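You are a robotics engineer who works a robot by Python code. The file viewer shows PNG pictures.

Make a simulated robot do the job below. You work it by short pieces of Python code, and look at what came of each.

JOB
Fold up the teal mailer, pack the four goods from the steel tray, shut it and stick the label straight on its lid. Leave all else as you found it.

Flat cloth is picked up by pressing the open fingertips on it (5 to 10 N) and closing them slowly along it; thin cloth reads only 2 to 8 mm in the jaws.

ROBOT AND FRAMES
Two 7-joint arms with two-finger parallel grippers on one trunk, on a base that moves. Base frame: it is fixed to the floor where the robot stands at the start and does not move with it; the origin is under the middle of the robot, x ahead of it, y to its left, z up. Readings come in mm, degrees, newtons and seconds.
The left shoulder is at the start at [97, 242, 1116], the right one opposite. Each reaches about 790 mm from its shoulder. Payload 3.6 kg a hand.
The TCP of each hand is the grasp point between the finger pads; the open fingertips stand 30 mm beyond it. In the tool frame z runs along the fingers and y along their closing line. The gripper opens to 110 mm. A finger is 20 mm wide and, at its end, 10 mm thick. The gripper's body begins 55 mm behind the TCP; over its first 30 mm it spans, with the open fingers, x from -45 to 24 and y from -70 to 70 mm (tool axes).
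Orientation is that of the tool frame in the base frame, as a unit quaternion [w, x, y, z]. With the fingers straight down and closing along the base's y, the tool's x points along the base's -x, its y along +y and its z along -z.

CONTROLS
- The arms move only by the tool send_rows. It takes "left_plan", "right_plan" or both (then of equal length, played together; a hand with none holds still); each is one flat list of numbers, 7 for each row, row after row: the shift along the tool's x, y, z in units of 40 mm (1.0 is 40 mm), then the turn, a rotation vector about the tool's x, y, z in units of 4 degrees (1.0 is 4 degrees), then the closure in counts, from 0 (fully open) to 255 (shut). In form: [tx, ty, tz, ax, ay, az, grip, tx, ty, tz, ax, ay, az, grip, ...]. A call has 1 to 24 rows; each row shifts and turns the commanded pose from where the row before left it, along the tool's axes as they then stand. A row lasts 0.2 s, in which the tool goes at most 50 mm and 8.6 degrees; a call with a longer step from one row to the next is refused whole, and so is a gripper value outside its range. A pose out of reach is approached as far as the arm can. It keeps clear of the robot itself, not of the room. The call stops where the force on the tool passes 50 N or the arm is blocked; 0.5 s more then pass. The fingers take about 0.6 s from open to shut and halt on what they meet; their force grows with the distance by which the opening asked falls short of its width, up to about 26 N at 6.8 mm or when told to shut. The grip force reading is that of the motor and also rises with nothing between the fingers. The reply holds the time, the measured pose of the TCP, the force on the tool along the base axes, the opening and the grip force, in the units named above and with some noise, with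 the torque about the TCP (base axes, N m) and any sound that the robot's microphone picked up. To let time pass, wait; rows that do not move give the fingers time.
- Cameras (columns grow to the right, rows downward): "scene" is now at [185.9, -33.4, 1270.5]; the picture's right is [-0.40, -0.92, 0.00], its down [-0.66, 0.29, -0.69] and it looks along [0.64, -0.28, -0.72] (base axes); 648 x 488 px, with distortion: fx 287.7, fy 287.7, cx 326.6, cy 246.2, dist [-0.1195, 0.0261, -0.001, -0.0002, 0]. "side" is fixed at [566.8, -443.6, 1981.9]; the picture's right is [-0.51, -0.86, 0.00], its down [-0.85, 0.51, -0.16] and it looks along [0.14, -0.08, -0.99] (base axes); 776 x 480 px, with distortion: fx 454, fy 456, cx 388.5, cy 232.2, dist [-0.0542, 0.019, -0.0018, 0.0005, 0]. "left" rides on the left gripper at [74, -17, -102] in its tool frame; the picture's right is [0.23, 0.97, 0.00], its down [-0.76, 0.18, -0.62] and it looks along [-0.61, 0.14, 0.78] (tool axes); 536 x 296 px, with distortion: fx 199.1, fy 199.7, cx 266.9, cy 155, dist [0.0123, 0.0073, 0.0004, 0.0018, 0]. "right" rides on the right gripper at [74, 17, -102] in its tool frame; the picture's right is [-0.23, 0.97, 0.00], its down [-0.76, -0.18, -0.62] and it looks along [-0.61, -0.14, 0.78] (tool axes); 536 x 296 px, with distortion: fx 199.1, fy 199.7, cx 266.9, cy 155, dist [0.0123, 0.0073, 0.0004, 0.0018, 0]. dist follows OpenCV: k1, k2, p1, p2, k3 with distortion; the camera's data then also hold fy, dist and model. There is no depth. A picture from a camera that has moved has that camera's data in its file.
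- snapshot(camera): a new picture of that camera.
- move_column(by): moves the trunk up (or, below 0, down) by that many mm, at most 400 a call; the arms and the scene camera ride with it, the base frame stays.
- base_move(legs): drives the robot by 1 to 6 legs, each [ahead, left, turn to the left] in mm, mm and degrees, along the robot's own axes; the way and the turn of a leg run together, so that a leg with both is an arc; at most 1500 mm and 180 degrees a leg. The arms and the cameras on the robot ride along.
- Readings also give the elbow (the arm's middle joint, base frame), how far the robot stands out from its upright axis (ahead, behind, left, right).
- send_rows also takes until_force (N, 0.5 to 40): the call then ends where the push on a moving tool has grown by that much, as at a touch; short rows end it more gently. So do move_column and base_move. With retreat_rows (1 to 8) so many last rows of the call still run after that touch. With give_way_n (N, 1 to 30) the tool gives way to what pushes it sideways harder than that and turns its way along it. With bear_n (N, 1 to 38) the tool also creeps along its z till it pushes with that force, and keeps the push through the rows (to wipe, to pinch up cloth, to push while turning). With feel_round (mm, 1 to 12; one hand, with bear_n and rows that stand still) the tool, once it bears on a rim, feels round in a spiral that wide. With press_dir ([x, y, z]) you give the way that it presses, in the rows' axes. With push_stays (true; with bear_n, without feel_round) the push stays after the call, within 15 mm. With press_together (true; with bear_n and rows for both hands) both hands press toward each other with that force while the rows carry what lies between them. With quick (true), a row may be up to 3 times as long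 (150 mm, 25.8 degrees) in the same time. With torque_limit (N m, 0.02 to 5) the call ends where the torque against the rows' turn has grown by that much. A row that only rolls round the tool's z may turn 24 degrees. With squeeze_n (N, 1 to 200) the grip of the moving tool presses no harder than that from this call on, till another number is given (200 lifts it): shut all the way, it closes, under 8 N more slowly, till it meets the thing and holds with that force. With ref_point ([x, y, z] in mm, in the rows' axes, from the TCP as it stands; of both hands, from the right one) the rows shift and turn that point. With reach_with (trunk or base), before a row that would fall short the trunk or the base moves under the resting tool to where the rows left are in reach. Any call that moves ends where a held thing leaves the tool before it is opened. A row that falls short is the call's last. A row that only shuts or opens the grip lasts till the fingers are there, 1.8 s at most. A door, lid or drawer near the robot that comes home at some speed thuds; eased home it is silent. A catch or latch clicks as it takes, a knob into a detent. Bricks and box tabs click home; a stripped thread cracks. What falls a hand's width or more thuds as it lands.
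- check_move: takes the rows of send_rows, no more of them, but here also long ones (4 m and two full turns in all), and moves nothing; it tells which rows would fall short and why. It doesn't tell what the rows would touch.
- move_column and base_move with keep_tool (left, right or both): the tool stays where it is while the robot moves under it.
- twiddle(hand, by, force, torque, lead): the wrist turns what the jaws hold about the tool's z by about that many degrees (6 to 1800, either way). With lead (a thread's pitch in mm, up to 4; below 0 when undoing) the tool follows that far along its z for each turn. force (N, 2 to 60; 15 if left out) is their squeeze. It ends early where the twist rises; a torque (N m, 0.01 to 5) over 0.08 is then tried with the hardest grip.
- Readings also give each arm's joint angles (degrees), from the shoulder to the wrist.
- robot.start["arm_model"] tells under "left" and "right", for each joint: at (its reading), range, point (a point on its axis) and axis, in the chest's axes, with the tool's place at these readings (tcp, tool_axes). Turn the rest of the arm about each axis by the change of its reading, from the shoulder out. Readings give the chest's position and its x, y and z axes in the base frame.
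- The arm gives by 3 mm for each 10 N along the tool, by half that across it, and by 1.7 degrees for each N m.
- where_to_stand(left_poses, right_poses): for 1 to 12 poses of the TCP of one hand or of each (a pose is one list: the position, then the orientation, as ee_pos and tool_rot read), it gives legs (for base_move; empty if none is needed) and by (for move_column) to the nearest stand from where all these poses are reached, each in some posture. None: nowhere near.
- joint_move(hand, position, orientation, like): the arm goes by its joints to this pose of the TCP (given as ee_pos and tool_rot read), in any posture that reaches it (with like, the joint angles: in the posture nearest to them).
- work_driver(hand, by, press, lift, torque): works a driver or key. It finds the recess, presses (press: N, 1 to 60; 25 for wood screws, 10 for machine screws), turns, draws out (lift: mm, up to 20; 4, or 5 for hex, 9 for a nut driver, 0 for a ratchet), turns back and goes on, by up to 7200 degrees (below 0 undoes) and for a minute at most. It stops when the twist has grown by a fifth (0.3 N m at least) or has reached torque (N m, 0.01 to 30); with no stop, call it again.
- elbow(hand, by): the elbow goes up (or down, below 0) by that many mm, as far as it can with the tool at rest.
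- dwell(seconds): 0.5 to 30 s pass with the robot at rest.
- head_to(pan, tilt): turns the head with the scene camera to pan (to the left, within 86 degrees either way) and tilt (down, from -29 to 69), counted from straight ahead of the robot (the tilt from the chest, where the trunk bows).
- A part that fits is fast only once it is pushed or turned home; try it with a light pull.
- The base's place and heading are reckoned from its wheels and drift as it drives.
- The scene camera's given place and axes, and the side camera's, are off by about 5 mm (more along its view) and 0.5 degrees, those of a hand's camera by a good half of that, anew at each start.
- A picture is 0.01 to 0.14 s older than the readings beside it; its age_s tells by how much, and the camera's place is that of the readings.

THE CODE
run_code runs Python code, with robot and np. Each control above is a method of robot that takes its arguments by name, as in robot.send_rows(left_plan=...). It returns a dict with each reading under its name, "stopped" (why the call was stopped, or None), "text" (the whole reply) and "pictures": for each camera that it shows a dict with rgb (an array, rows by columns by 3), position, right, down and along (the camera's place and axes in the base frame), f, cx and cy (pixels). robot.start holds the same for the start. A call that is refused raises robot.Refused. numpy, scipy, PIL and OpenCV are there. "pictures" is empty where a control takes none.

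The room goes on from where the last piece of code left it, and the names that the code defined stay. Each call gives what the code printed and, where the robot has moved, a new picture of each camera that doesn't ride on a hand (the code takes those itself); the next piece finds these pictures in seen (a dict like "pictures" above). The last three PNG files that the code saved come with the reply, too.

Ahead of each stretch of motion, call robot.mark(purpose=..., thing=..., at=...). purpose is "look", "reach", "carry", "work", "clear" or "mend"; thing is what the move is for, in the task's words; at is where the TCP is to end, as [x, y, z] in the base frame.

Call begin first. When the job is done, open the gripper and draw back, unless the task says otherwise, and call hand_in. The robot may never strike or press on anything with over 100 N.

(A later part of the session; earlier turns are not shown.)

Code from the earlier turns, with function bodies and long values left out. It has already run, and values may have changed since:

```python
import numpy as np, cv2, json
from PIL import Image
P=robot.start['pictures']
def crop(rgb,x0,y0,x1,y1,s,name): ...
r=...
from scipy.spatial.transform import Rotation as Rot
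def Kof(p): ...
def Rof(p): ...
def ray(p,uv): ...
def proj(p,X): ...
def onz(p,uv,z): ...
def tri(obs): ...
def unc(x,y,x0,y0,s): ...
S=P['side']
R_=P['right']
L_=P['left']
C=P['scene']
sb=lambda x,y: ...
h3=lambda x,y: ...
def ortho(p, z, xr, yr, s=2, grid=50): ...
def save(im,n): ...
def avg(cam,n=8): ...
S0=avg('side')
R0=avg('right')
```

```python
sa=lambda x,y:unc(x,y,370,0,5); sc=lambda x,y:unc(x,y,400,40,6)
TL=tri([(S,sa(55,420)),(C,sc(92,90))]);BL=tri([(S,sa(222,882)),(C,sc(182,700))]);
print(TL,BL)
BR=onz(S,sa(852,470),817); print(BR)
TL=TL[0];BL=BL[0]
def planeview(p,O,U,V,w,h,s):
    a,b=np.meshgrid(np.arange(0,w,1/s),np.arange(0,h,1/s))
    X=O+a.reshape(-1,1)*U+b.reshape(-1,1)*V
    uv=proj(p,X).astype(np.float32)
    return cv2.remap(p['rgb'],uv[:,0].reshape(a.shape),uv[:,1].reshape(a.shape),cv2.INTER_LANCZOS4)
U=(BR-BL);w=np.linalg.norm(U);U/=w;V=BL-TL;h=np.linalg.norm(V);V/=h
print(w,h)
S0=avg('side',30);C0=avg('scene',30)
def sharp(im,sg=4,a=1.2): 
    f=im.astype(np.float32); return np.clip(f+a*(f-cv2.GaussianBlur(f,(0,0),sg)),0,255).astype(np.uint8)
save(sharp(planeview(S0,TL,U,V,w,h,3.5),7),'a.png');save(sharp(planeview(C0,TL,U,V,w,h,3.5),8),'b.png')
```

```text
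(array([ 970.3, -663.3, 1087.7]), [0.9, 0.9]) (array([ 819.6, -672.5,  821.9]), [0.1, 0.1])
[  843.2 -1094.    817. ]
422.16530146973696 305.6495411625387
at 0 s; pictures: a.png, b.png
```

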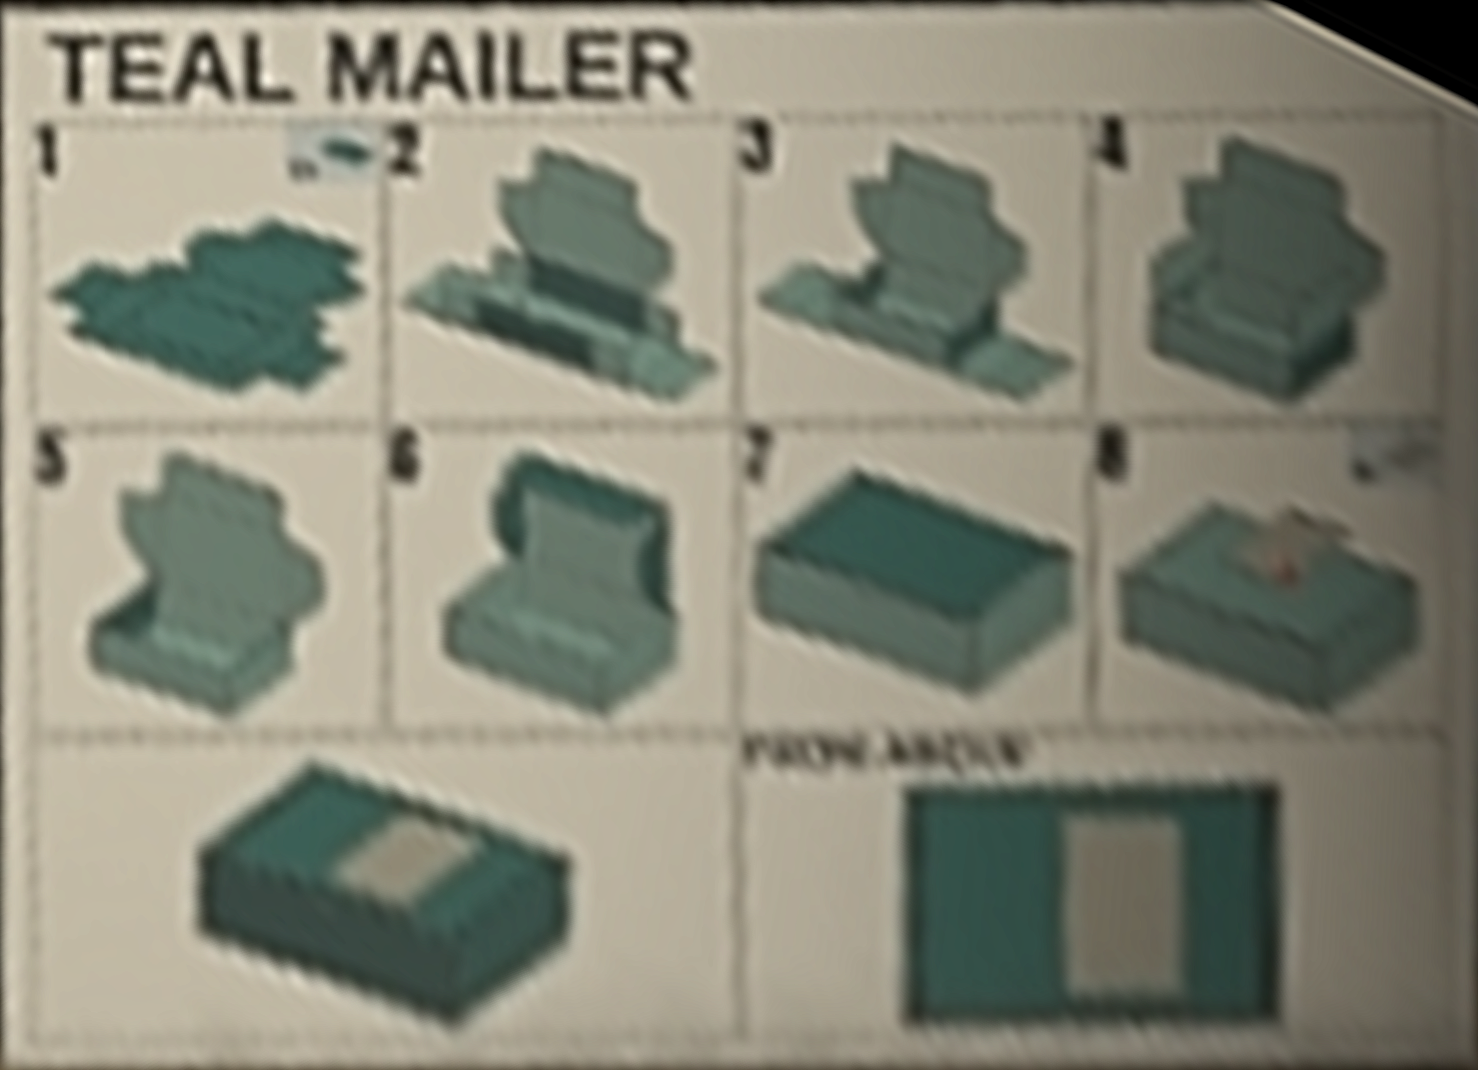

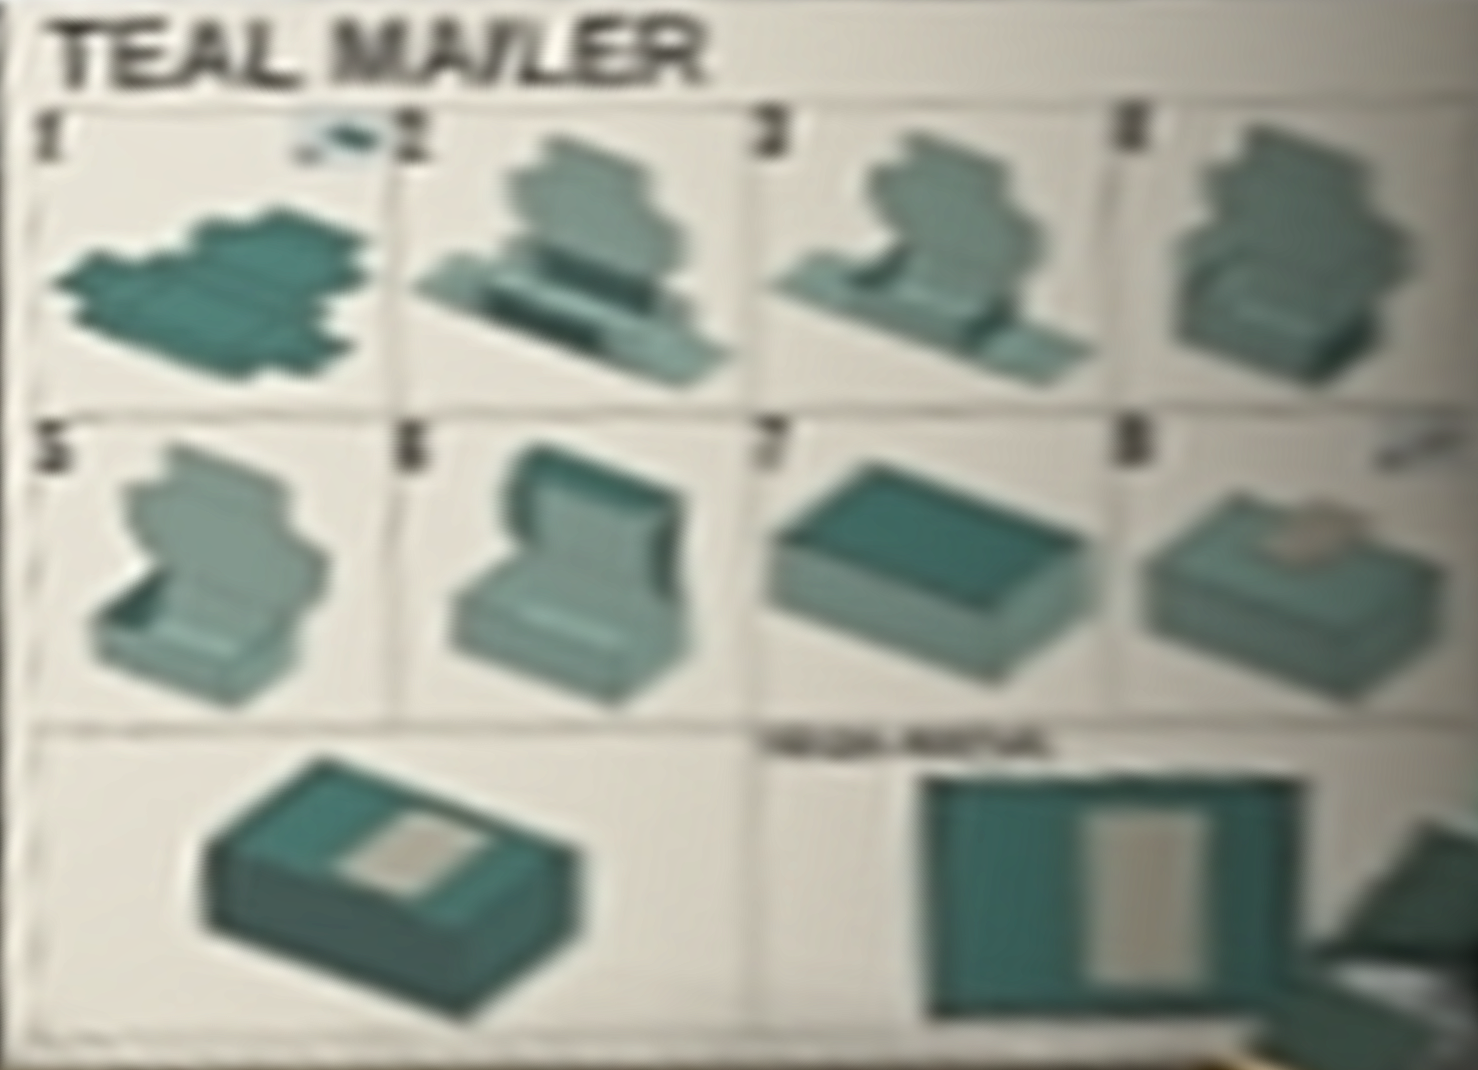

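```python
crop(C0['rgb'],130,120,400,360,5,'a.png')
crop(C0['rgb'],460,20,648,220,6,'b.png')
crop(S0['rgb'],380,340,520,470,8,'c.png')
print([m for m in dir(robot) if not m.startswith('_')])
```

```text
['Refused', 'start']
at 0 s; pictures: a.png, b.png, c.png
```

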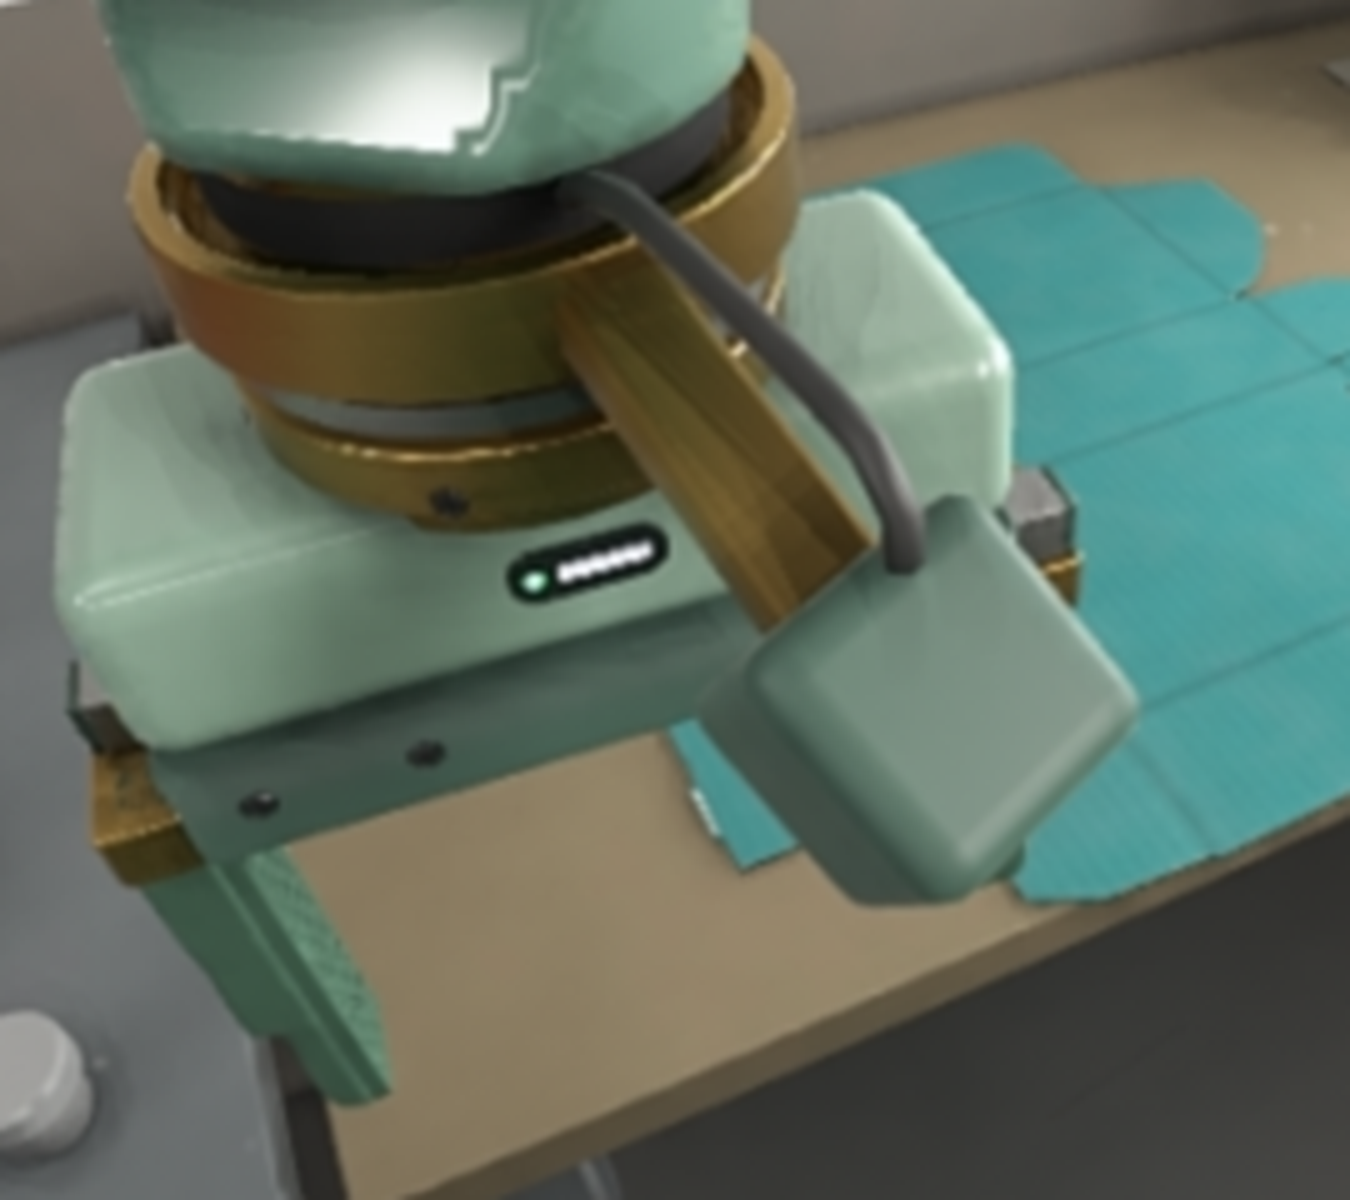

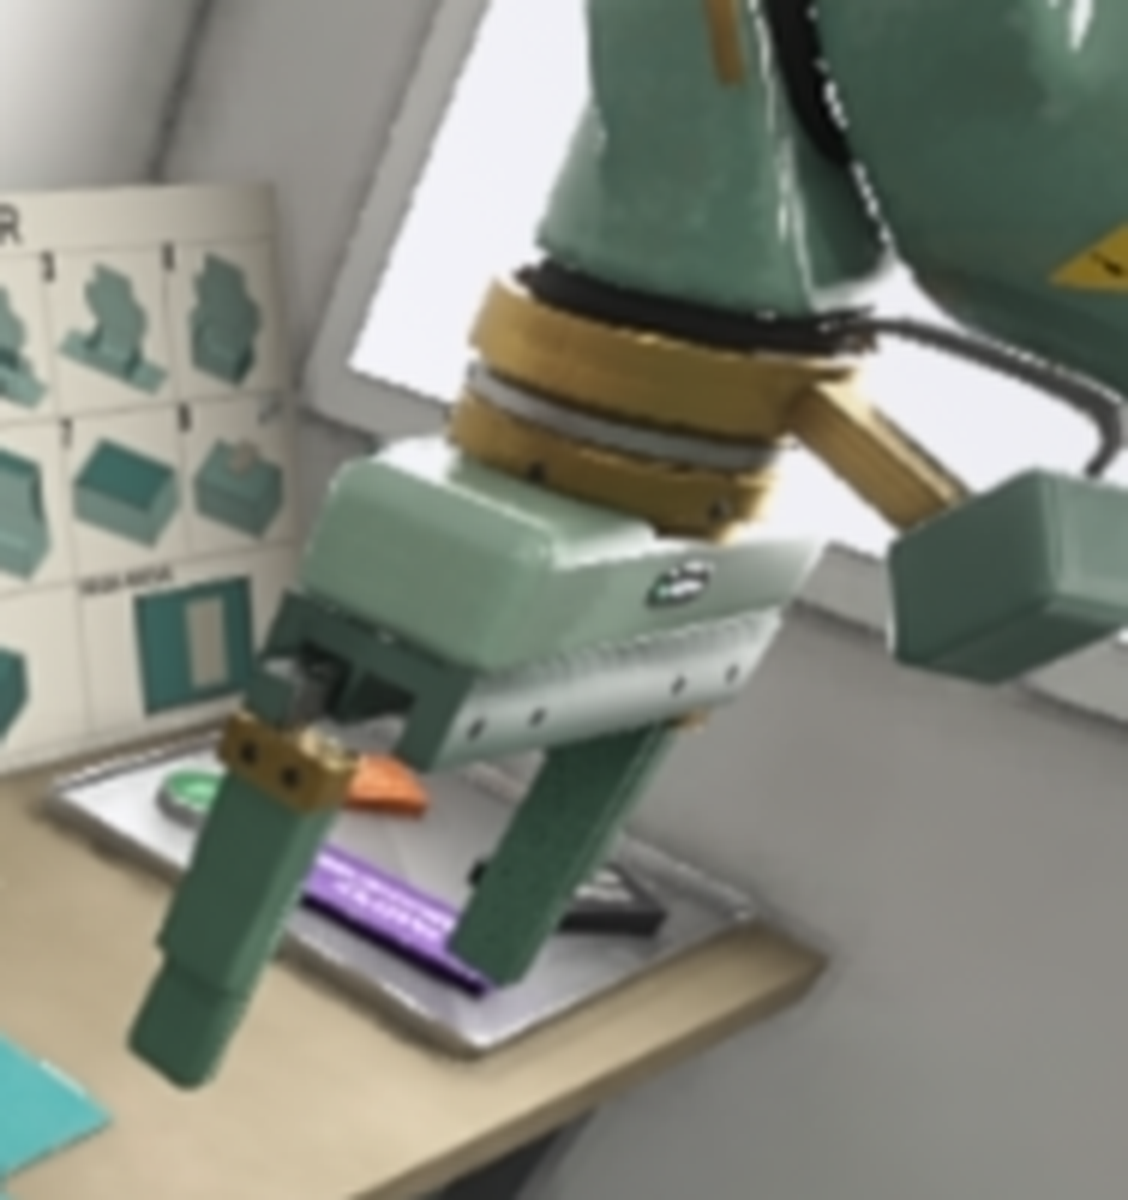

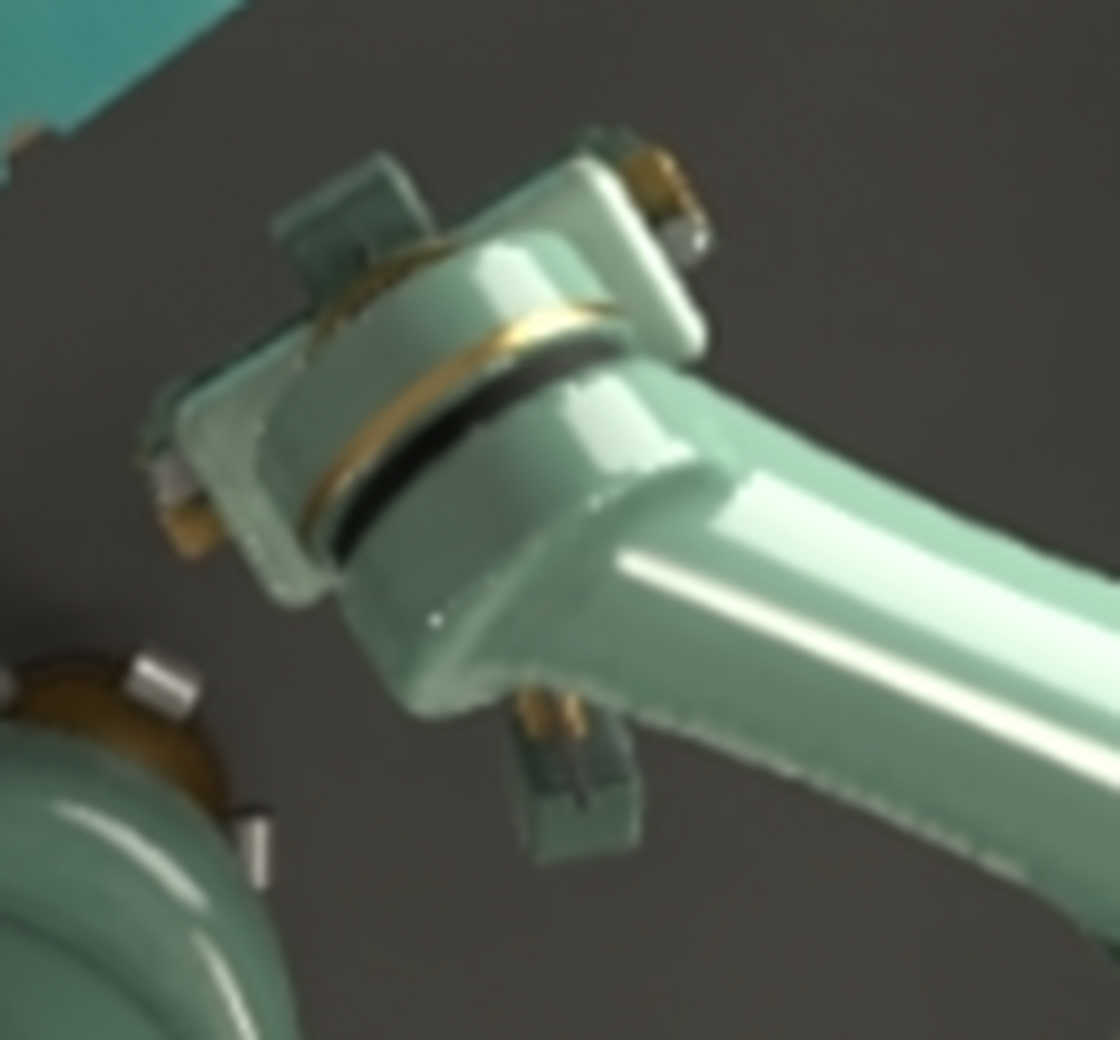

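```python
def Rz(a): return Rot.from_euler('z',a,degrees=True).as_matrix()
def Rx(a): return Rot.from_euler('x',a,degrees=True).as_matrix()
def Ry(a): return Rot.from_euler('y',a,degrees=True).as_matrix()
def boxview(p,c,yaw,ur,vr,s=2,w=0,grid=20):
    us=np.arange(ur[1],ur[0],-1/s); vs=np.arange(vr[1],vr[0],-1/s)
    Vv,Uu=np.meshgrid(vs,us); X=np.c_[Uu.ravel(),Vv.ravel(),np.full(Uu.size,w)]@Rz(yaw).T+c
    uv=proj(p,X).astype(np.float32)
    im=cv2.remap(p['rgb'],uv[:,0].reshape(Uu.shape),uv[:,1].reshape(Uu.shape),cv2.INTER_CUBIC).copy()
    if grid:
        for x in range(int(np.ceil(ur[0]/grid))*grid,int(ur[1]),grid):
            v=int(round((ur[1]-x)*s)); cv2.line(im,(0,v),(8,v),(255,255,0),1); cv2.putText(im,str(x),(10,v+4),0,0.35,(255,255,0),1)
            for y in range(int(np.ceil(vr[0]/grid))*grid,int(vr[1]),grid):
                u=int(round((vr[1]-y)*s)); im[max(v,0):v+1,max(u,0):u+1]=(255,255,0)
        for y in range(int(np.ceil(vr[0]/grid))*grid,int(vr[1]),grid):
            u=int(round((vr[1]-y)*s)); cv2.line(im,(u,0),(u,8),(255,255,0),1); cv2.putText(im,str(y),(u-12,20),0,0.35,(255,255,0),1)
    return im,us,vs
c0=np.array([608.3,-351.5,817]);yaw0=5.3
im,us,vs=boxview(S0,c0,yaw0,(-170,385),(-300,300),2,grid=0)
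g=im.astype(float)
from scipy.signal import find_peaks
from scipy.ndimage import gaussian_filter1d as gf
def prof(axis,lo,hi):
    if axis=='u': m=(vs>lo)&(vs<hi); pr=g[:,m].mean(1); co=us
    else: m=(us>lo)&(us<hi); pr=g[m].mean(0); co=vs
    G=pr[:,1]; d=gf(G,8)-gf(G,1.5); pk,_=find_peaks(d,height=1.0)
    t=pr[:,1]-pr[:,0]; e=np.abs(gf(t,1.5,order=1)); ek,_=find_peaks(e,height=1.5)
    print(axis,lo,hi,'creases',co[pk],'edges',co[ek])
prof('u',20,90);prof('u',-90,-20);prof('v',-15,15);prof('v',-65,-60);prof('v',60,65);prof('v',30,50);prof('v',-50,-30);prof('v',85,125);prof('v',-125,-85);prof('v',230,270);prof('v',315,345)
prof('u',130,165);prof('u',-165,-130);prof('u',215,265);prof('u',-265,-215);prof('u',112,116);prof('u',-116,-112)
save(sharp(boxview(S0,c0,yaw0,(-170,385),(-300,300),2.2)[0],5,1.0),'a.png')
```

```text
u 20 90 creases [ 374.   301.5  151.    76.5  -76.5 -155. ] edges [ 370.5 -152. ]
u -90 -20 creases [ 374.5  301.5  152.    77.   -76.5 -154.5] edges [ 371.  -151.5]
v -15 15 creases [ 279.5  204.   196.5  121.5 -103.  -120.5 -195.  -202.5 -278.5] edges [ 277. -275.]
v -65 -60 creases [ 279.   203.5  196.5  121.   -41.5 -120.5 -195.5 -202.5 -278.5] edges [ 277.  -275.5]
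v 60 65 creases [ 279.5  204.   197.   121.5  -87.5 -120.5 -170.5 -194.5 -203.  -278.5] edges [ 277.5 -275. ]
v 30 50 creases [ 283.5  274.5  204.   196.5  174.5  115.5 -113.  -120.  -194.5 -203.  -272.  -281.5] edges [ 278.5  120.   112.  -109.5 -117.  -276.5]
v -50 -30 creases [ 283.5  274.   204.   196.5  121.5  115.   -42.5 -113.5 -195.  -203.  -272.  -282. ] edges [ 278.5  120.   112.  -110.  -117.5 -276. ]
v 85 125 creases [ 194.   119.  -116.5 -192. ] edges [ 191.5 -188.5]
v -125 -85 creases [ 193.   118.  -117.5 -192.5] edges [ 190.5 -189.5]
v 230 270 creases [ 180.  111. -108. -177.] edges [ 177. -174.]
v 315 345 creases [ 297.5  289.5  280.   265.   251.5  241.5  224.5  110.5 -106. ] edges [ 107. -103.]
u 130 165 creases [ 286.   150.    78.5  -79.5 -151. ] edges [ 282.5  147.5  -76.  -148.5]
u -165 -130 creases [ 284.   150.5   79.5  -79.  -152.5] edges [ 282.5  148.5   83.5   76.5  -75.   -82.  -147. ]
u 215 265 creases [ 292.   284.5   74.5  -75.5 -143.5] edges [ 72. -73.]
u -265 -215 creases [  75.5  -74.5 -154.5] edges [ 73.5 -71. ]
u 112 116 creases [ 296.   153.    76.5   53.5   27.   -27.5  -53.   -77.  -154.5] edges [ 293.   157.5   56.    24.5  -24.5  -56.5 -151.  -152.5]
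u -116 -112 creases [ 295.   153.5   77.5   54.    28.   -31.   -53.   -76.  -154.5] edges [ 293.5  158.   151.    57.    24.5  -24.5  -55.5 -151.5]
at 0 s; pictures: a.png
```

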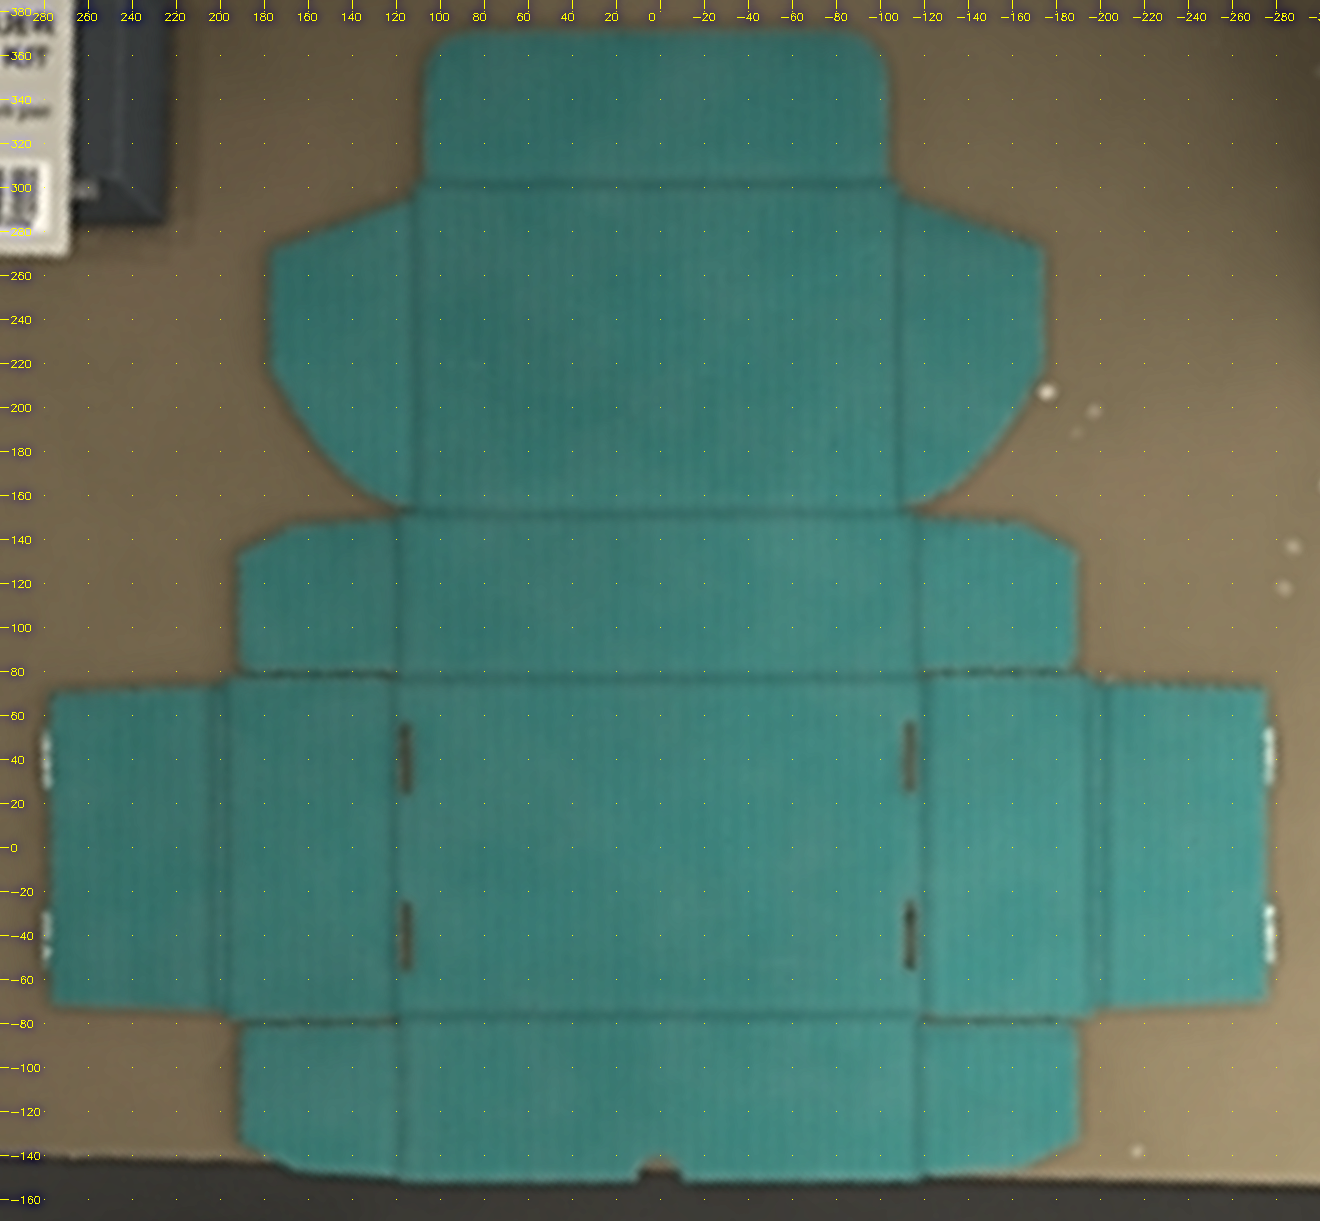

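```python
from scipy.spatial import cKDTree
from scipy.optimize import least_squares
AM=robot.start['arm_model']
def q2R(q): return Rot.from_quat([q[1],q[2],q[3],q[0]]).as_matrix()
def R2q(R): x,y,z,w=Rot.from_matrix(R).as_quat(); return [float(w),float(x),float(y),float(z)]
def rv(v): return Rot.from_rotvec(v).as_matrix()
def unit(v): v=np.array(v,float); return v/np.linalg.norm(v)
def orth(M): U,_,Vt=np.linalg.svd(np.array(M,float)); return U@Vt
def fk(h,q,chest):
    m=AM[h]; R=np.eye(3); t=np.zeros(3); pts=[]; axs=[]
    for i in range(7):
        p=np.array(m['point'][i]); a=unit(m['axis'][i])
        pts.append(R@p+t); axs.append(R@a)
        Ri=rv(a*np.radians(q[i]-m['at'][i])); t=R@(p-Ri@p)+t; R=R@Ri
    cp,cR=chest
    return cR@(R@np.array(m['tcp'])+t)+cp, cR@R@orth(np.array(m['tool_axes']).T), np.array(pts)@cR.T+cp, np.array(axs)@cR.T
def chest_of(r): return np.array(r['chest position']),orth(np.array(r['chest axes']).T)
ST=dict(robot.start)
for h in ['left','right']:
    p,R,pts,_=fk(h,ST[h+'_joint angles'],chest_of(ST)); print(p,np.round(R2q(R),3).tolist(),pts[3])
def ik(h,p,R,q0,chest,iters=60,center=0.0):
    q=np.array(q0,float); rg=np.array(AM[h]['range'])
    for it in range(iters):
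        pp,RR,pts,axs=fk(h,q,chest)
        e=np.r_[(p-pp)/200,Rot.from_matrix(R@RR.T).as_rotvec()]
        if np.linalg.norm(e)<1e-3 and it>3*(center>0): break
        J=np.vstack([np.cross(axs,pp-pts).T/200,axs.T])
        Jp=J.T@np.linalg.inv(J@J.T+1e-3*np.eye(6))
        dq=Jp@e
        if center and it<iters-15:
            s=(q-rg.mean(1))/(rg[:,1]-rg[:,0])*2
            dq+=(np.eye(7)-Jp@J)@(-center*s**5)
        dq*=min(1,0.3/np.abs(dq).max())
        q=np.clip(q+np.degrees(dq),rg[:,0]+2,rg[:,1]-2)
    return q,np.linalg.norm(e[:3])*200,np.degrees(np.linalg.norm(e[3:]))
# ---- blank model (box frame u,v,w; w=0 mid-plane of the base)
def panels(A):
    """A: dict of crease angles. returns name->(R,t,poly2d)"""
    g=lambda k:A.get(k,0.)
    out={}
    def child(par,pt,ax,ang):
        R,t=par; Ri=rv(np.array(ax,float)*np.radians(ang)); p=np.array(pt,float)
        return R@Ri,R@(p-Ri@p)+t
    I=(np.eye(3),np.zeros(3))
    out['base']=I+([(-76.7,-121),(76.7,-121),(76.7,121),(-76.7,121)],)
    F=child(I,(-76.7,0,0),(0,1,0),g('F')); out['F']=F+([(-76.7,-117.7),(-151.7,-117.7),(-151.7,117.7),(-76.7,117.7)],)
    B=child(I,(76.7,0,0),(0,-1,0),g('B')); out['B']=B+([(76.7,-117.7),(151.5,-117.7),(151.5,117.7),(76.7,117.7)],)
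    Ld=child(B,(151.5,0,0),(0,-1,0),g('lid')); out['lid']=Ld+([(151.5,-109.5),(301.5,-109.5),(301.5,109.5),(151.5,109.5)],)
    T=child(Ld,(301.5,0,0),(0,-1,0),g('T')); out['T']=T+([(301.5,-106),(356,-104.5),(366,-100),(370.5,-90),(370.5,90),(366,100),(356,104.5),(301.5,106)],)
    for n,s in (('L',1),('R',-1)):
        for nn,par,su in (('eF',F,-1),('eB',B,1)):
            E=child(par,(0,s*117.7,0),(s,0,0),g(nn+n)); out[nn+n]=E+([(su*80.5,s*117.7),(su*81,s*190),(su*134,s*190),(su*147,s*166),(su*149.5,s*117.7)],)
        W=child(Ld,(0,s*109.5,0),(s,0,0),g('w'+n)); out['w'+n]=W+([(153.5,s*109.5),(158,s*126),(169,s*141),(188,s*159),(215,s*175.5),(273,s*175.5),(294,s*109.5)],)
        O=child(I,(0,s*121,0),(s,0,0),g('o'+n)); out['o'+n]=O+([(-77,s*121),(-77,s*195.7),(77,s*195.7),(77,s*121)],)
        S_=child(O,(0,s*195.7,0),(s,0,0),g('s'+n)); out['s'+n]=S_+([(-75,s*195.7),(-75,s*203.2),(75,s*203.2),(75,s*195.7)],)
        N=child(S_,(0,s*203.2,0),(s,0,0),g('i'+n)); out['i'+n]=N+([(-74,s*203.2),(-71.5,s*276.2),(71.5,s*276.2),(74,s*203.2)],)
    return out
BX={'c':np.array([608.3,-350.8,817.]),'yaw':5.3}
def b2w(p,bx=None): bx=bx or BX; return np.array(p,float)@Rz(bx['yaw']).T+bx['c']
def w2b(p,bx=None): bx=bx or BX; return (np.array(p,float)-bx['c'])@Rz(bx['yaw'])
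def polys(A,bx=None):
    return {k:b2w(np.c_[np.array(pl,float),np.zeros(len(pl))]@R.T+t,bx) for k,(R,t,pl) in panels(A).items()}
def overlay(p,A,bx=None,roi=None,s=3,extra=None,only=None,draw=True):
    H,W=p['rgb'].shape[:2]
    ps=polys(A,bx)
    if roi is None:
        uv=proj(p,np.vstack(list(ps.values()))); uv=uv[uv[:,0]>-5e3]
        roi=(int(max(0,uv[:,0].min()-15)),int(max(0,uv[:,1].min()-15)),int(min(W,uv[:,0].max()+15)),int(min(H,uv[:,1].max()+15)))
    x0,y0,x1,y1=roi
    im=cv2.resize(p['rgb'][y0:y1,x0:x1],None,fx=s,fy=s,interpolation=cv2.INTER_CUBIC)
    L=[v for k,v in ps.items() if (only is None or k in only)] if draw else []
    for pl in L+(extra or []):
        pl=np.array(pl,float)
        pts=np.vstack([np.linspace(pl[i],pl[(i+1)%len(pl)],12) for i in range(len(pl))])
        uv=proj(p,pts)
        if (np.abs(uv)>3000).any(): continue
        uv=(uv-[x0,y0]+.5)*s-.5
        cv2.polylines(im,[np.round(uv*16).astype(np.int32)],False,(255,60,60),1,cv2.LINE_AA,4)
    print('roi',roi,'s',s)
    return im
# ---- hand model (tool frame)
def boxpts(x,y,z,d=5):
    g=[np.linspace(a,b,max(2,int(np.ceil((b-a)/d))+1)) for a,b in (x,y,z)]
    G=np.stack(np.meshgrid(*g,indexing='ij'),-1); m=np.zeros(G.shape[:3],bool)
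    m[[0,-1]]=1;m[:,[0,-1]]=1;m[:,:,[0,-1]]=1; return G[m]
def cyl(r,z0,z1,d=8):
    a=np.linspace(0,2*np.pi,int(2*np.pi*r/d),endpoint=False); return np.array([(r*np.cos(t),r*np.sin(t),z) for t in a for z in np.arange(z0,z1+.1,d)])
import functools
@functools.lru_cache(None)
def handpts(h,gap):
    g=gap/2; F=[];Bd=[]
    for s in (1,-1):
        F+= [boxpts((-10,10),sorted((s*g,s*(g+10))),(5,30),3),boxpts((-11,11),sorted((s*g,s*(g+14))),(-45,5),4)]
        Bd+=[boxpts((-15,15),sorted((s*g,s*(g+16))),(-56,-45),4)]
    Bd+=[boxpts((-25,25),(-60,60),(-75,-55)),boxpts((-28,28),(-62,62),(-106,-75)),boxpts((-45,-25),(-20,20),(-85,-55)),boxpts((-58,-25),(-20,20),(-110,-85)),cyl(38,-150,-106),cyl(50,-230,-150)]
    sy=-1 if h=='left' else 1
    al=unit([-.61,-.14*sy,.78]);rt=unit([-.23*sy,.97,0]);dn=np.cross(al,rt)
    cb=boxpts((-15,15),(-15,15),(-28,2))@np.array([rt,dn,al])+[74,17*sy,-102]
    Bd+=[cb,np.linspace([36,8*sy,-135],[75,17*sy,-120],8)]
    return np.vstack(F),np.vstack(Bd)
def pdist(X,R,t,pl):
    Y=(X-t)@R; pl=np.array(pl,float); n=len(pl); d2=np.full(len(Y),1e9); ins=np.zeros(len(Y),bool)
    for i in range(n):
        a,b=pl[i],pl[(i+1)%n]; ab=b-a; s=np.clip((Y[:,:2]-a)@ab/(ab@ab),0,1)
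        d2=np.minimum(d2,((Y[:,:2]-a-s[:,None]*ab)**2).sum(1))
        c=((a[1]>Y[:,1])!=(b[1]>Y[:,1]))&(Y[:,0]<(b[0]-a[0])*(Y[:,1]-a[1])/(b[1]-a[1]+1e-12)+a[0]); ins^=c
    d2[ins]=0; return np.sqrt(d2+Y[:,2]**2)
for z in (0,400,800): print(z,onz(S0,(680,437),z),onz(S0,(775,470),z),onz(S0,(547,247),z))
crop(S0['rgb'],540,300,776,480,4,'a.png')
```

```text
[ 345.2  -45.5 1062.1] [-0.0, -0.001, 1.0, 0.001] [ 360.7  241.4 1285.1]
[ 396.2 -436.4 1061.9] [-0.001, -0.0, 1.0, -0.0] [ 159.8 -549.1 1129.2]
0 [ -546.8 -1216.9     0. ] [ -870.9 -1487.4     0. ] [  422.2 -1173.6     0. ]
400 [ -322.1 -1060.8   400. ] [ -580.7 -1276.7   400. ] [  451.4 -1026.3   400. ]
800 [ -97.3 -904.8  800. ] [ -290.5 -1066.    800. ] [ 480.6 -878.9  800. ]
at 0 s; pictures: a.png
```

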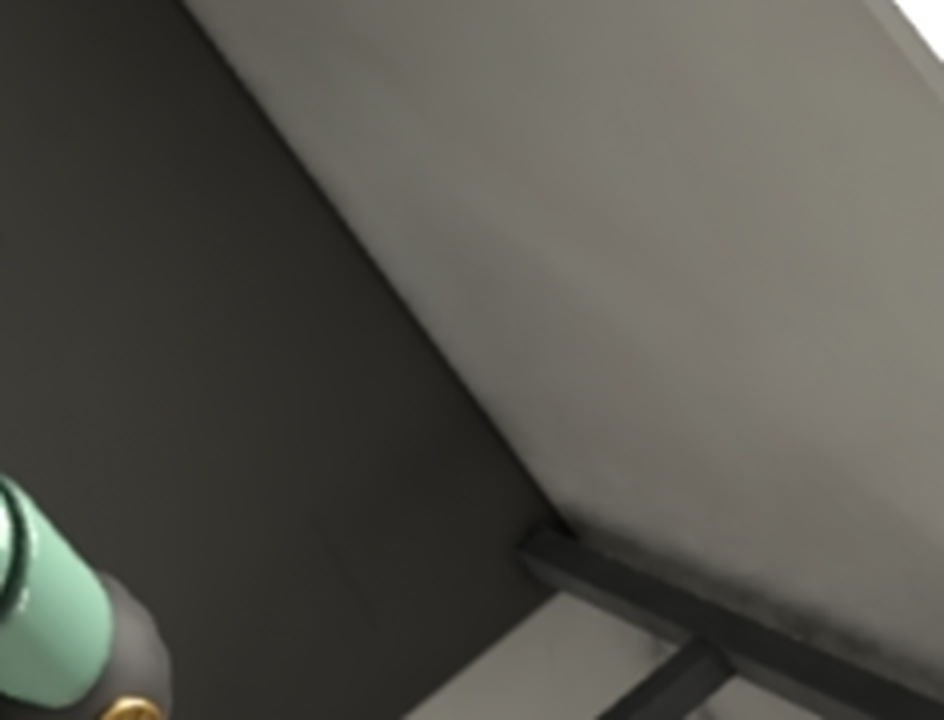

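```python
def ori(z,xh,bx=None):
    z=unit(z); x=np.array(xh,float); x=unit(x-(x@z)*z); M=np.array([x,np.cross(z,x),z]).T
    return Rz((bx or BX)['yaw'])@M
def lean(az,t):
    "tool z for a hand that leans t deg from upright towards azimuth az (0=+u,90=+v)"
    a,t=np.radians(az),np.radians(t); return -np.array([np.sin(t)*np.cos(a),np.sin(t)*np.sin(a),np.cos(t)])
def tcp(tipb,R,off=(0,0,30),bx=None): return b2w(tipb,bx)-R@np.array(off,float)
def chest_at(x,y,hd,r=None):
    cp,cR=chest_of(robot.start); return Rz(hd)@cp+[x,y,0],Rz(hd)@cR
rng=np.random.default_rng(0)
def iks(h,p,R,chest,n=12):
    rg=np.array(AM[h]['range']); out=[]
    for i in range(n):
        q0=np.array(ST[h+'_joint angles']) if i==0 else rng.uniform(rg[:,0],rg[:,1])
        q,e,a=ik(h,p,R,q0,chest,70,0.3)
        if e<1 and a<1: out.append((i,q,fk(h,q,chest)[2][3]))
    return out
def follow(h,poses,q0,chest,verbose=True):
    q=np.array(q0,float); p0,R0,_,_=fk(h,q,chest); res=[]
    for p,R in poses:
        d=Rot.from_matrix(R0.T@R).as_rotvec(); n=int(max(np.linalg.norm(p-p0)/40,np.degrees(np.linalg.norm(d))/10))+1; worst=0
        for k in range(1,n+1):
            q,e,a=ik(h,p0+(p-p0)*k/n,R0@rv(d*k/n),q,chest,22,0.25); worst=max(worst,e,a)
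        p0,R0=p,R; res.append(q)
        if verbose: print(h,np.round(p),'q',np.round(q),'worst %.1f'%worst,'elbow',np.round(fk(h,q,chest)[2][3]))
    return res
bx1={'c':b2w((-25,0,0)),'yaw':5.3}; bx2={'c':b2w((-88,0,0)),'yaw':5.3}
for sx in (110,):
  ch=chest_at(sx,-397,5.3)
  for xh in [(-1,0,0),(0,1,0),(-1,1,0),(1,1,0)]:
    print(sx,xh)
    Ra=ori(lean(135,40),xh); Rb=ori(lean(90,50),xh if xh!=(0,1,0) else (0,1,0)); Rv=ori(lean(0,0),xh)
    follow('left',[(tcp((-140,60,-15),Ra,bx=bx1),Ra),(tcp((-55,60,55),Ra,bx=bx1),Ra),(tcp((290,135,0),Rv,bx=bx2),Rv),(tcp((90,170,40),Rb,bx=bx2),Rb),(tcp((-70,200,-15),Ra,bx=bx2),Ra),(tcp((0,80,30),Rv,bx=bx2),Rv)],ST['left_joint angles'],ch)
```

```text
110 (-1, 0, 0)
left [ 424. -294.  825.] q [ 53.  47. -87. 142.  39. -90. 132.] worst 54.6 elbow [317.  75. 941.]
left [ 508. -286.  895.] q [ 58.  43. -64. 142.  67. -95. 122.] worst 42.7 elbow [352.  61. 955.]
left [ 797. -198.  847.] q [  90.   -1.  -62.   21.   91. -106.   53.] worst 15.9 elbow [ 493. -150. 1064.]
left [ 592. -158.  876.] q [ 48.  48. -36.  99. 128. -90.  56.] worst 0.0 elbow [311.  87. 953.]
left [ 418. -154.  825.] q [-11.  77. -18. 142.  45. -51.  92.] worst 63.6 elbow [ 151.  153. 1035.]
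left [ 513. -279.  877.] q [  87.   29.  -83.  118.  118. -118.  128.] worst 52.4 elbow [ 449.    2. 1043.]
110 (0, 1, 0)
left [ 424. -294.  825.] q [  70.   46. -104.  142.   36.  -87.   39.] worst 60.0 elbow [361.  75. 985.]
left [ 508. -286.  895.] q [ 78.  47. -84. 142.  63. -83.  24.] worst 44.2 elbow [ 378.   79. 1022.]
left [ 797. -198.  847.] q [  91.   -0.  -69.   21.   98. -104.  -37.] worst 16.3 elbow [ 493. -149. 1066.]
left [ 592. -158.  876.] q [ 51.  50. -40.  99. 129. -87. -35.] worst 0.0 elbow [312.  93. 963.]
left [ 418. -154.  825.] q [ -2.  81. -29. 142.  40. -48.  -8.] worst 64.2 elbow [ 166.  158. 1052.]
left [ 513. -279.  877.] q [  85.   29.  -81.  118.  118. -121.   39.] worst 55.9 elbow [ 447.    1. 1035.]
110 (-1, 1, 0)
left [ 424. -294.  825.] q [  69.   46. -103.  142.   36.  -87.   91.] worst 56.9 elbow [358.  75. 982.]
left [ 508. -286.  895.] q [ 76.  47. -82. 142.  63. -84.  76.] worst 44.0 elbow [ 376.   78. 1016.]
left [ 797. -198.  847.] q [  91.   -0.  -68.   21.   97. -104.    8.] worst 16.3 elbow [ 493. -149. 1066.]
left [ 592. -158.  876.] q [ 51.  50. -40.  99. 129. -87.  22.] worst 0.0 elbow [312.  93. 964.]
left [ 418. -154.  825.] q [ -2.  81. -29. 142.  40. -48.  44.] worst 64.3 elbow [ 166.  158. 1052.]
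left [ 513. -279.  877.] q [  85.   29.  -81.  118.  118. -121.   84.] worst 54.6 elbow [ 447.    1. 1036.]
110 (1, 1, 0)
left [ 424. -294.  825.] q [  71.   46. -105.  142.   36.  -86.    2.] worst 60.7 elbow [362.  74. 987.]
left [ 508. -286.  895.] q [ 78.  47. -84. 142.  63. -82. -13.] worst 44.2 elbow [ 379.   79. 1023.]
left [ 797. -198.  847.] q [  91.   -0.  -69.   21.   98. -104.  -82.] worst 16.4 elbow [ 493. -149. 1066.]
left [ 592. -158.  876.] q [ 50.  50. -38.  99. 129. -88. -92.] worst 0.0 elbow [312.  91. 960.]
left [ 418. -154.  825.] q [ -5.  80. -25. 142.  42. -49. -47.] worst 64.0 elbow [ 162.  157. 1048.]
left [ 513. -279.  877.] q [  85.   29.  -81.  118.  118. -121.   -6.] worst 54.2 elbow [ 447.    1. 1034.]
at 0 s; pictures: none, as the robot has not moved
```

```python
for sx in (0,40):
  ch=chest_at(sx,-350.8-(608-sx)*np.tan(np.radians(5.3)),5.3)
  for az,t,xh in [(180,35,(-1,0,0)),(180,35,(0,1,0)),(160,35,(-1,0,0))]:
    print(sx,az,t,xh)
    Ra=ori(lean(az,t),xh)
    follow('left',[(tcp((-140,50,-15),Ra,bx=bx1),Ra),(tcp((-55,50,55),Ra,bx=bx1),Ra)],ST['left_joint angles'],ch)
  Rh=ori(lean(-90,25),(-1,0,0))
  follow('right',[(tcp((10,-60,0),Rh),Rh),(tcp((10,-60,0),Rh,bx=bx2),Rh)],ST['right_joint angles'],ch)
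print(onz(S0,(392,428),120))
```

```text
0 180 35 (-1, 0, 0)
left [ 422. -318.  827.] q [  91.   20. -108.  126.   72. -112.  150.] worst 0.1 elbow [ 360.  -50. 1048.]
left [ 507. -310.  897.] q [  93.   24.  -92.  116.   80. -110.  129.] worst 0.1 elbow [ 357.  -34. 1066.]
0 180 35 (0, 1, 0)
left [ 422. -318.  827.] q [  94.   19. -111.  126.   72. -110.   61.] worst 0.0 elbow [ 364.  -55. 1063.]
left [ 507. -310.  897.] q [  98.   23.  -98.  116.   80. -105.   40.] worst 0.0 elbow [ 361.  -35. 1090.]
0 160 35 (-1, 0, 0)
left [ 423. -312.  827.] q [  80.   32.  -98.  130.   59. -100.  138.] worst 0.2 elbow [ 317.    4. 1006.]
left [ 507. -304.  897.] q [ 83.  31. -82. 119.  73. -98. 121.] worst 0.1 elbow [ 328.    2. 1028.]
right [ 625. -422.  844.] q [ 82.  19. -71.  63. 113. -90.  65.] worst 0.1 elbow [ 412. -690. 1019.]
right [ 537. -430.  844.] q [ 76.  31. -71.  93. 108. -88.  82.] worst 0.0 elbow [ 387. -752. 1001.]
40 180 35 (-1, 0, 0)
left [ 422. -318.  827.] q [  93.   17. -113.  132.   76. -119.  162.] worst 0.1 elbow [ 407.  -64. 1055.]
left [ 507. -310.  897.] q [  95.   23.  -96.  124.   83. -114.  139.] worst 0.1 elbow [ 399.  -32. 1076.]
40 180 35 (0, 1, 0)
left [ 422. -318.  827.] q [  97.   15. -117.  132.   75. -114.   74.] worst 0.0 elbow [ 414.  -73. 1077.]
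left [ 507. -310.  897.] q [ 101.   22. -102.  124.   83. -108.   50.] worst 0.0 elbow [ 403.  -35. 1105.]
40 160 35 (-1, 0, 0)
left [ 423. -312.  827.] q [  75.   31.  -98.  137.   59. -110.  145.] worst 0.2 elbow [350.   3. 985.]
left [ 507. -304.  897.] q [  79.   31.  -80.  127.   74. -107.  128.] worst 0.1 elbow [ 361.    7. 1012.]
right [ 625. -422.  844.] q [ 81.  26. -74.  78. 112. -87.  72.] worst 0.1 elbow [ 443. -721. 1017.]
right [ 537. -430.  844.] q [ 77.  35. -75. 103. 105. -85.  87.] worst 0.0 elbow [ 419. -771. 1006.]
[ 148. -210.  120.]
at 0 s; pictures: none, as the robot has not moved
```

```python
def upd(r):
    for k,v in r.items():
        if k not in('pictures',): ST[k]=v
    return r
def pose(h): return np.array(ST[h+'_ee_pos'],float),q2R(ST[h+'_tool_rot'])
def drive(x,y,hd,**kw):
    x0,y0,h0=ST['robot x, y, heading']; d=hd-h0
    v=Rz(-(h0+d/2))@np.array([x-x0,y-y0,0])
    return upd(robot.base_move(legs=[[float(v[0]),float(v[1]),float(d)]],**kw))
robot.mark(purpose='reach',thing='teal mailer',at=[455,-800,1060])
r=drive(20,-405,5.3); print(r['text'])
r=upd(robot.head_to(pan=0,tilt=46)); print(r['text'])
```

```text
clock: 3.3
left_ee_pos: [370.0, -430.6, 1061.2]
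left_tool_rot: [-0.001, -0.049, 0.999, 0.001]
left_force: [-0.2, 0.7, -0.6]
left_wrist_torque: [0.04, -0.05, -0.01]
left_finger_gap: 109.8
left_finger_force: 0.1
left_joint angles: [135.2, 5.4, -93.9, 107.2, 150.7, -96.5, 127.4]
left_elbow: [358.6, -141.7, 1284.9]
right_ee_pos: [458.4, -813.6, 1060.6]
right_tool_rot: [-0.001, -0.048, 0.999, -0.001]
right_force: [0.6, -0.4, 1.1]
right_wrist_torque: [0.04, -0.02, 0.0]
right_finger_gap: 110.0
right_finger_force: 0.1
right_joint angles: [101.7, 83.1, -63.1, 112.6, 163.9, -151.8, 95.0]
right_elbow: [230.8, -947.6, 1127.1]
trunk travel left (down, up): [-233.0, 530.0]
robot x, y, heading: [20.7, -416.7, 5.4]
stands out: [447.0, 272.0, 306.0, 615.0]
chest position: [99.0, -409.3, 1119.8]
chest axes: [[0.9722, 0.0944, -0.2144], [-0.0965, 0.9953, 0.0007], [0.2134, 0.02, 0.9768]]
head pan, tilt: [-23.5, 46.0]
clock: 4.6
left_ee_pos: [370.4, -428.5, 1060.6]
left_tool_rot: [-0.001, -0.049, 0.999, 0.0]
left_force: [-0.2, 0.0, -1.0]
left_wrist_torque: [0.03, 0.01, -0.03]
left_finger_gap: 109.8
left_finger_force: 0.0
left_joint angles: [135.2, 5.4, -93.9, 107.2, 150.7, -96.5, 127.4]
left_elbow: [358.6, -141.7, 1284.9]
right_ee_pos: [458.8, -812.4, 1060.4]
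right_tool_rot: [-0.001, -0.048, 0.999, -0.001]
right_force: [0.6, -1.0, -0.3]
right_wrist_torque: [0.02, -0.02, -0.02]
right_finger_gap: 110.0
right_finger_force: 0.1
right_joint angles: [101.7, 83.1, -63.1, 112.6, 163.9, -151.8, 95.0]
right_elbow: [230.8, -947.6, 1127.1]
trunk travel left (down, up): [-233.0, 530.0]
robot x, y, heading: [20.7, -416.4, 5.4]
stands out: [447.0, 272.0, 307.0, 614.0]
chest position: [97.8, -410.1, 1119.6]
chest axes: [[0.9722, 0.0943, -0.2143], [-0.0965, 0.9953, 0.0002], [0.2134, 0.0205, 0.9768]]
head pan, tilt: [0.0, 46.0]
at 5 s; pictures: scene, side
```

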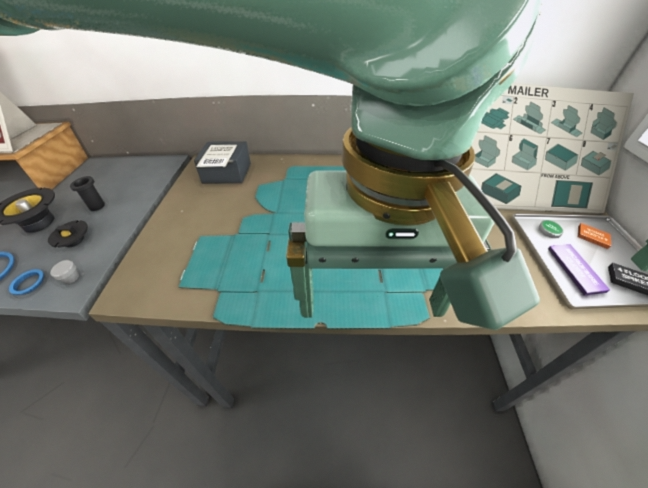

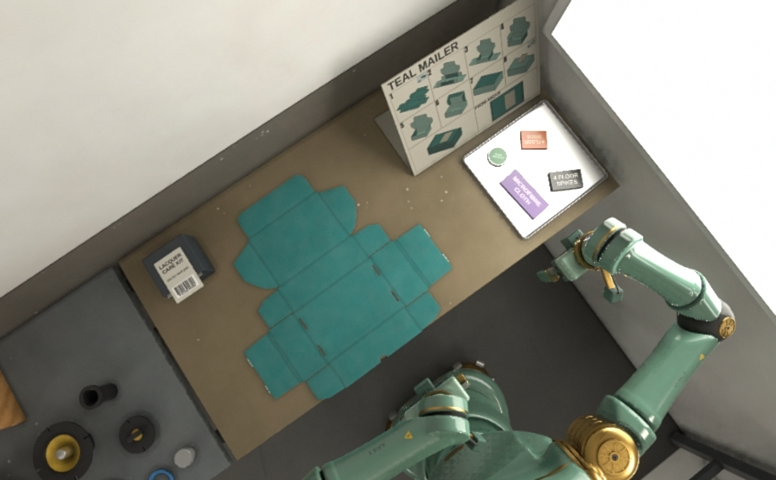

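```python
C1=avg('scene',10);L1=avg('left',6);R1=avg('right',6);S1=avg('side',6)
a=overlay(C1,{},roi=(160,120,480,350),s=4);save(a,'a.png')
b=overlay(L1,{},roi=(0,0,536,230),s=3);c=overlay(R1,{},roi=(0,0,536,230),s=3)
save(np.vstack([b,c]),'b.png')
crop(C1['rgb'],470,80,648,320,5,'c.png')
```

```text
roi (160, 120, 480, 350) s 4
roi (0, 0, 536, 230) s 3
roi (0, 0, 536, 230) s 3
at 5 s; pictures: a.png, b.png, c.png
```

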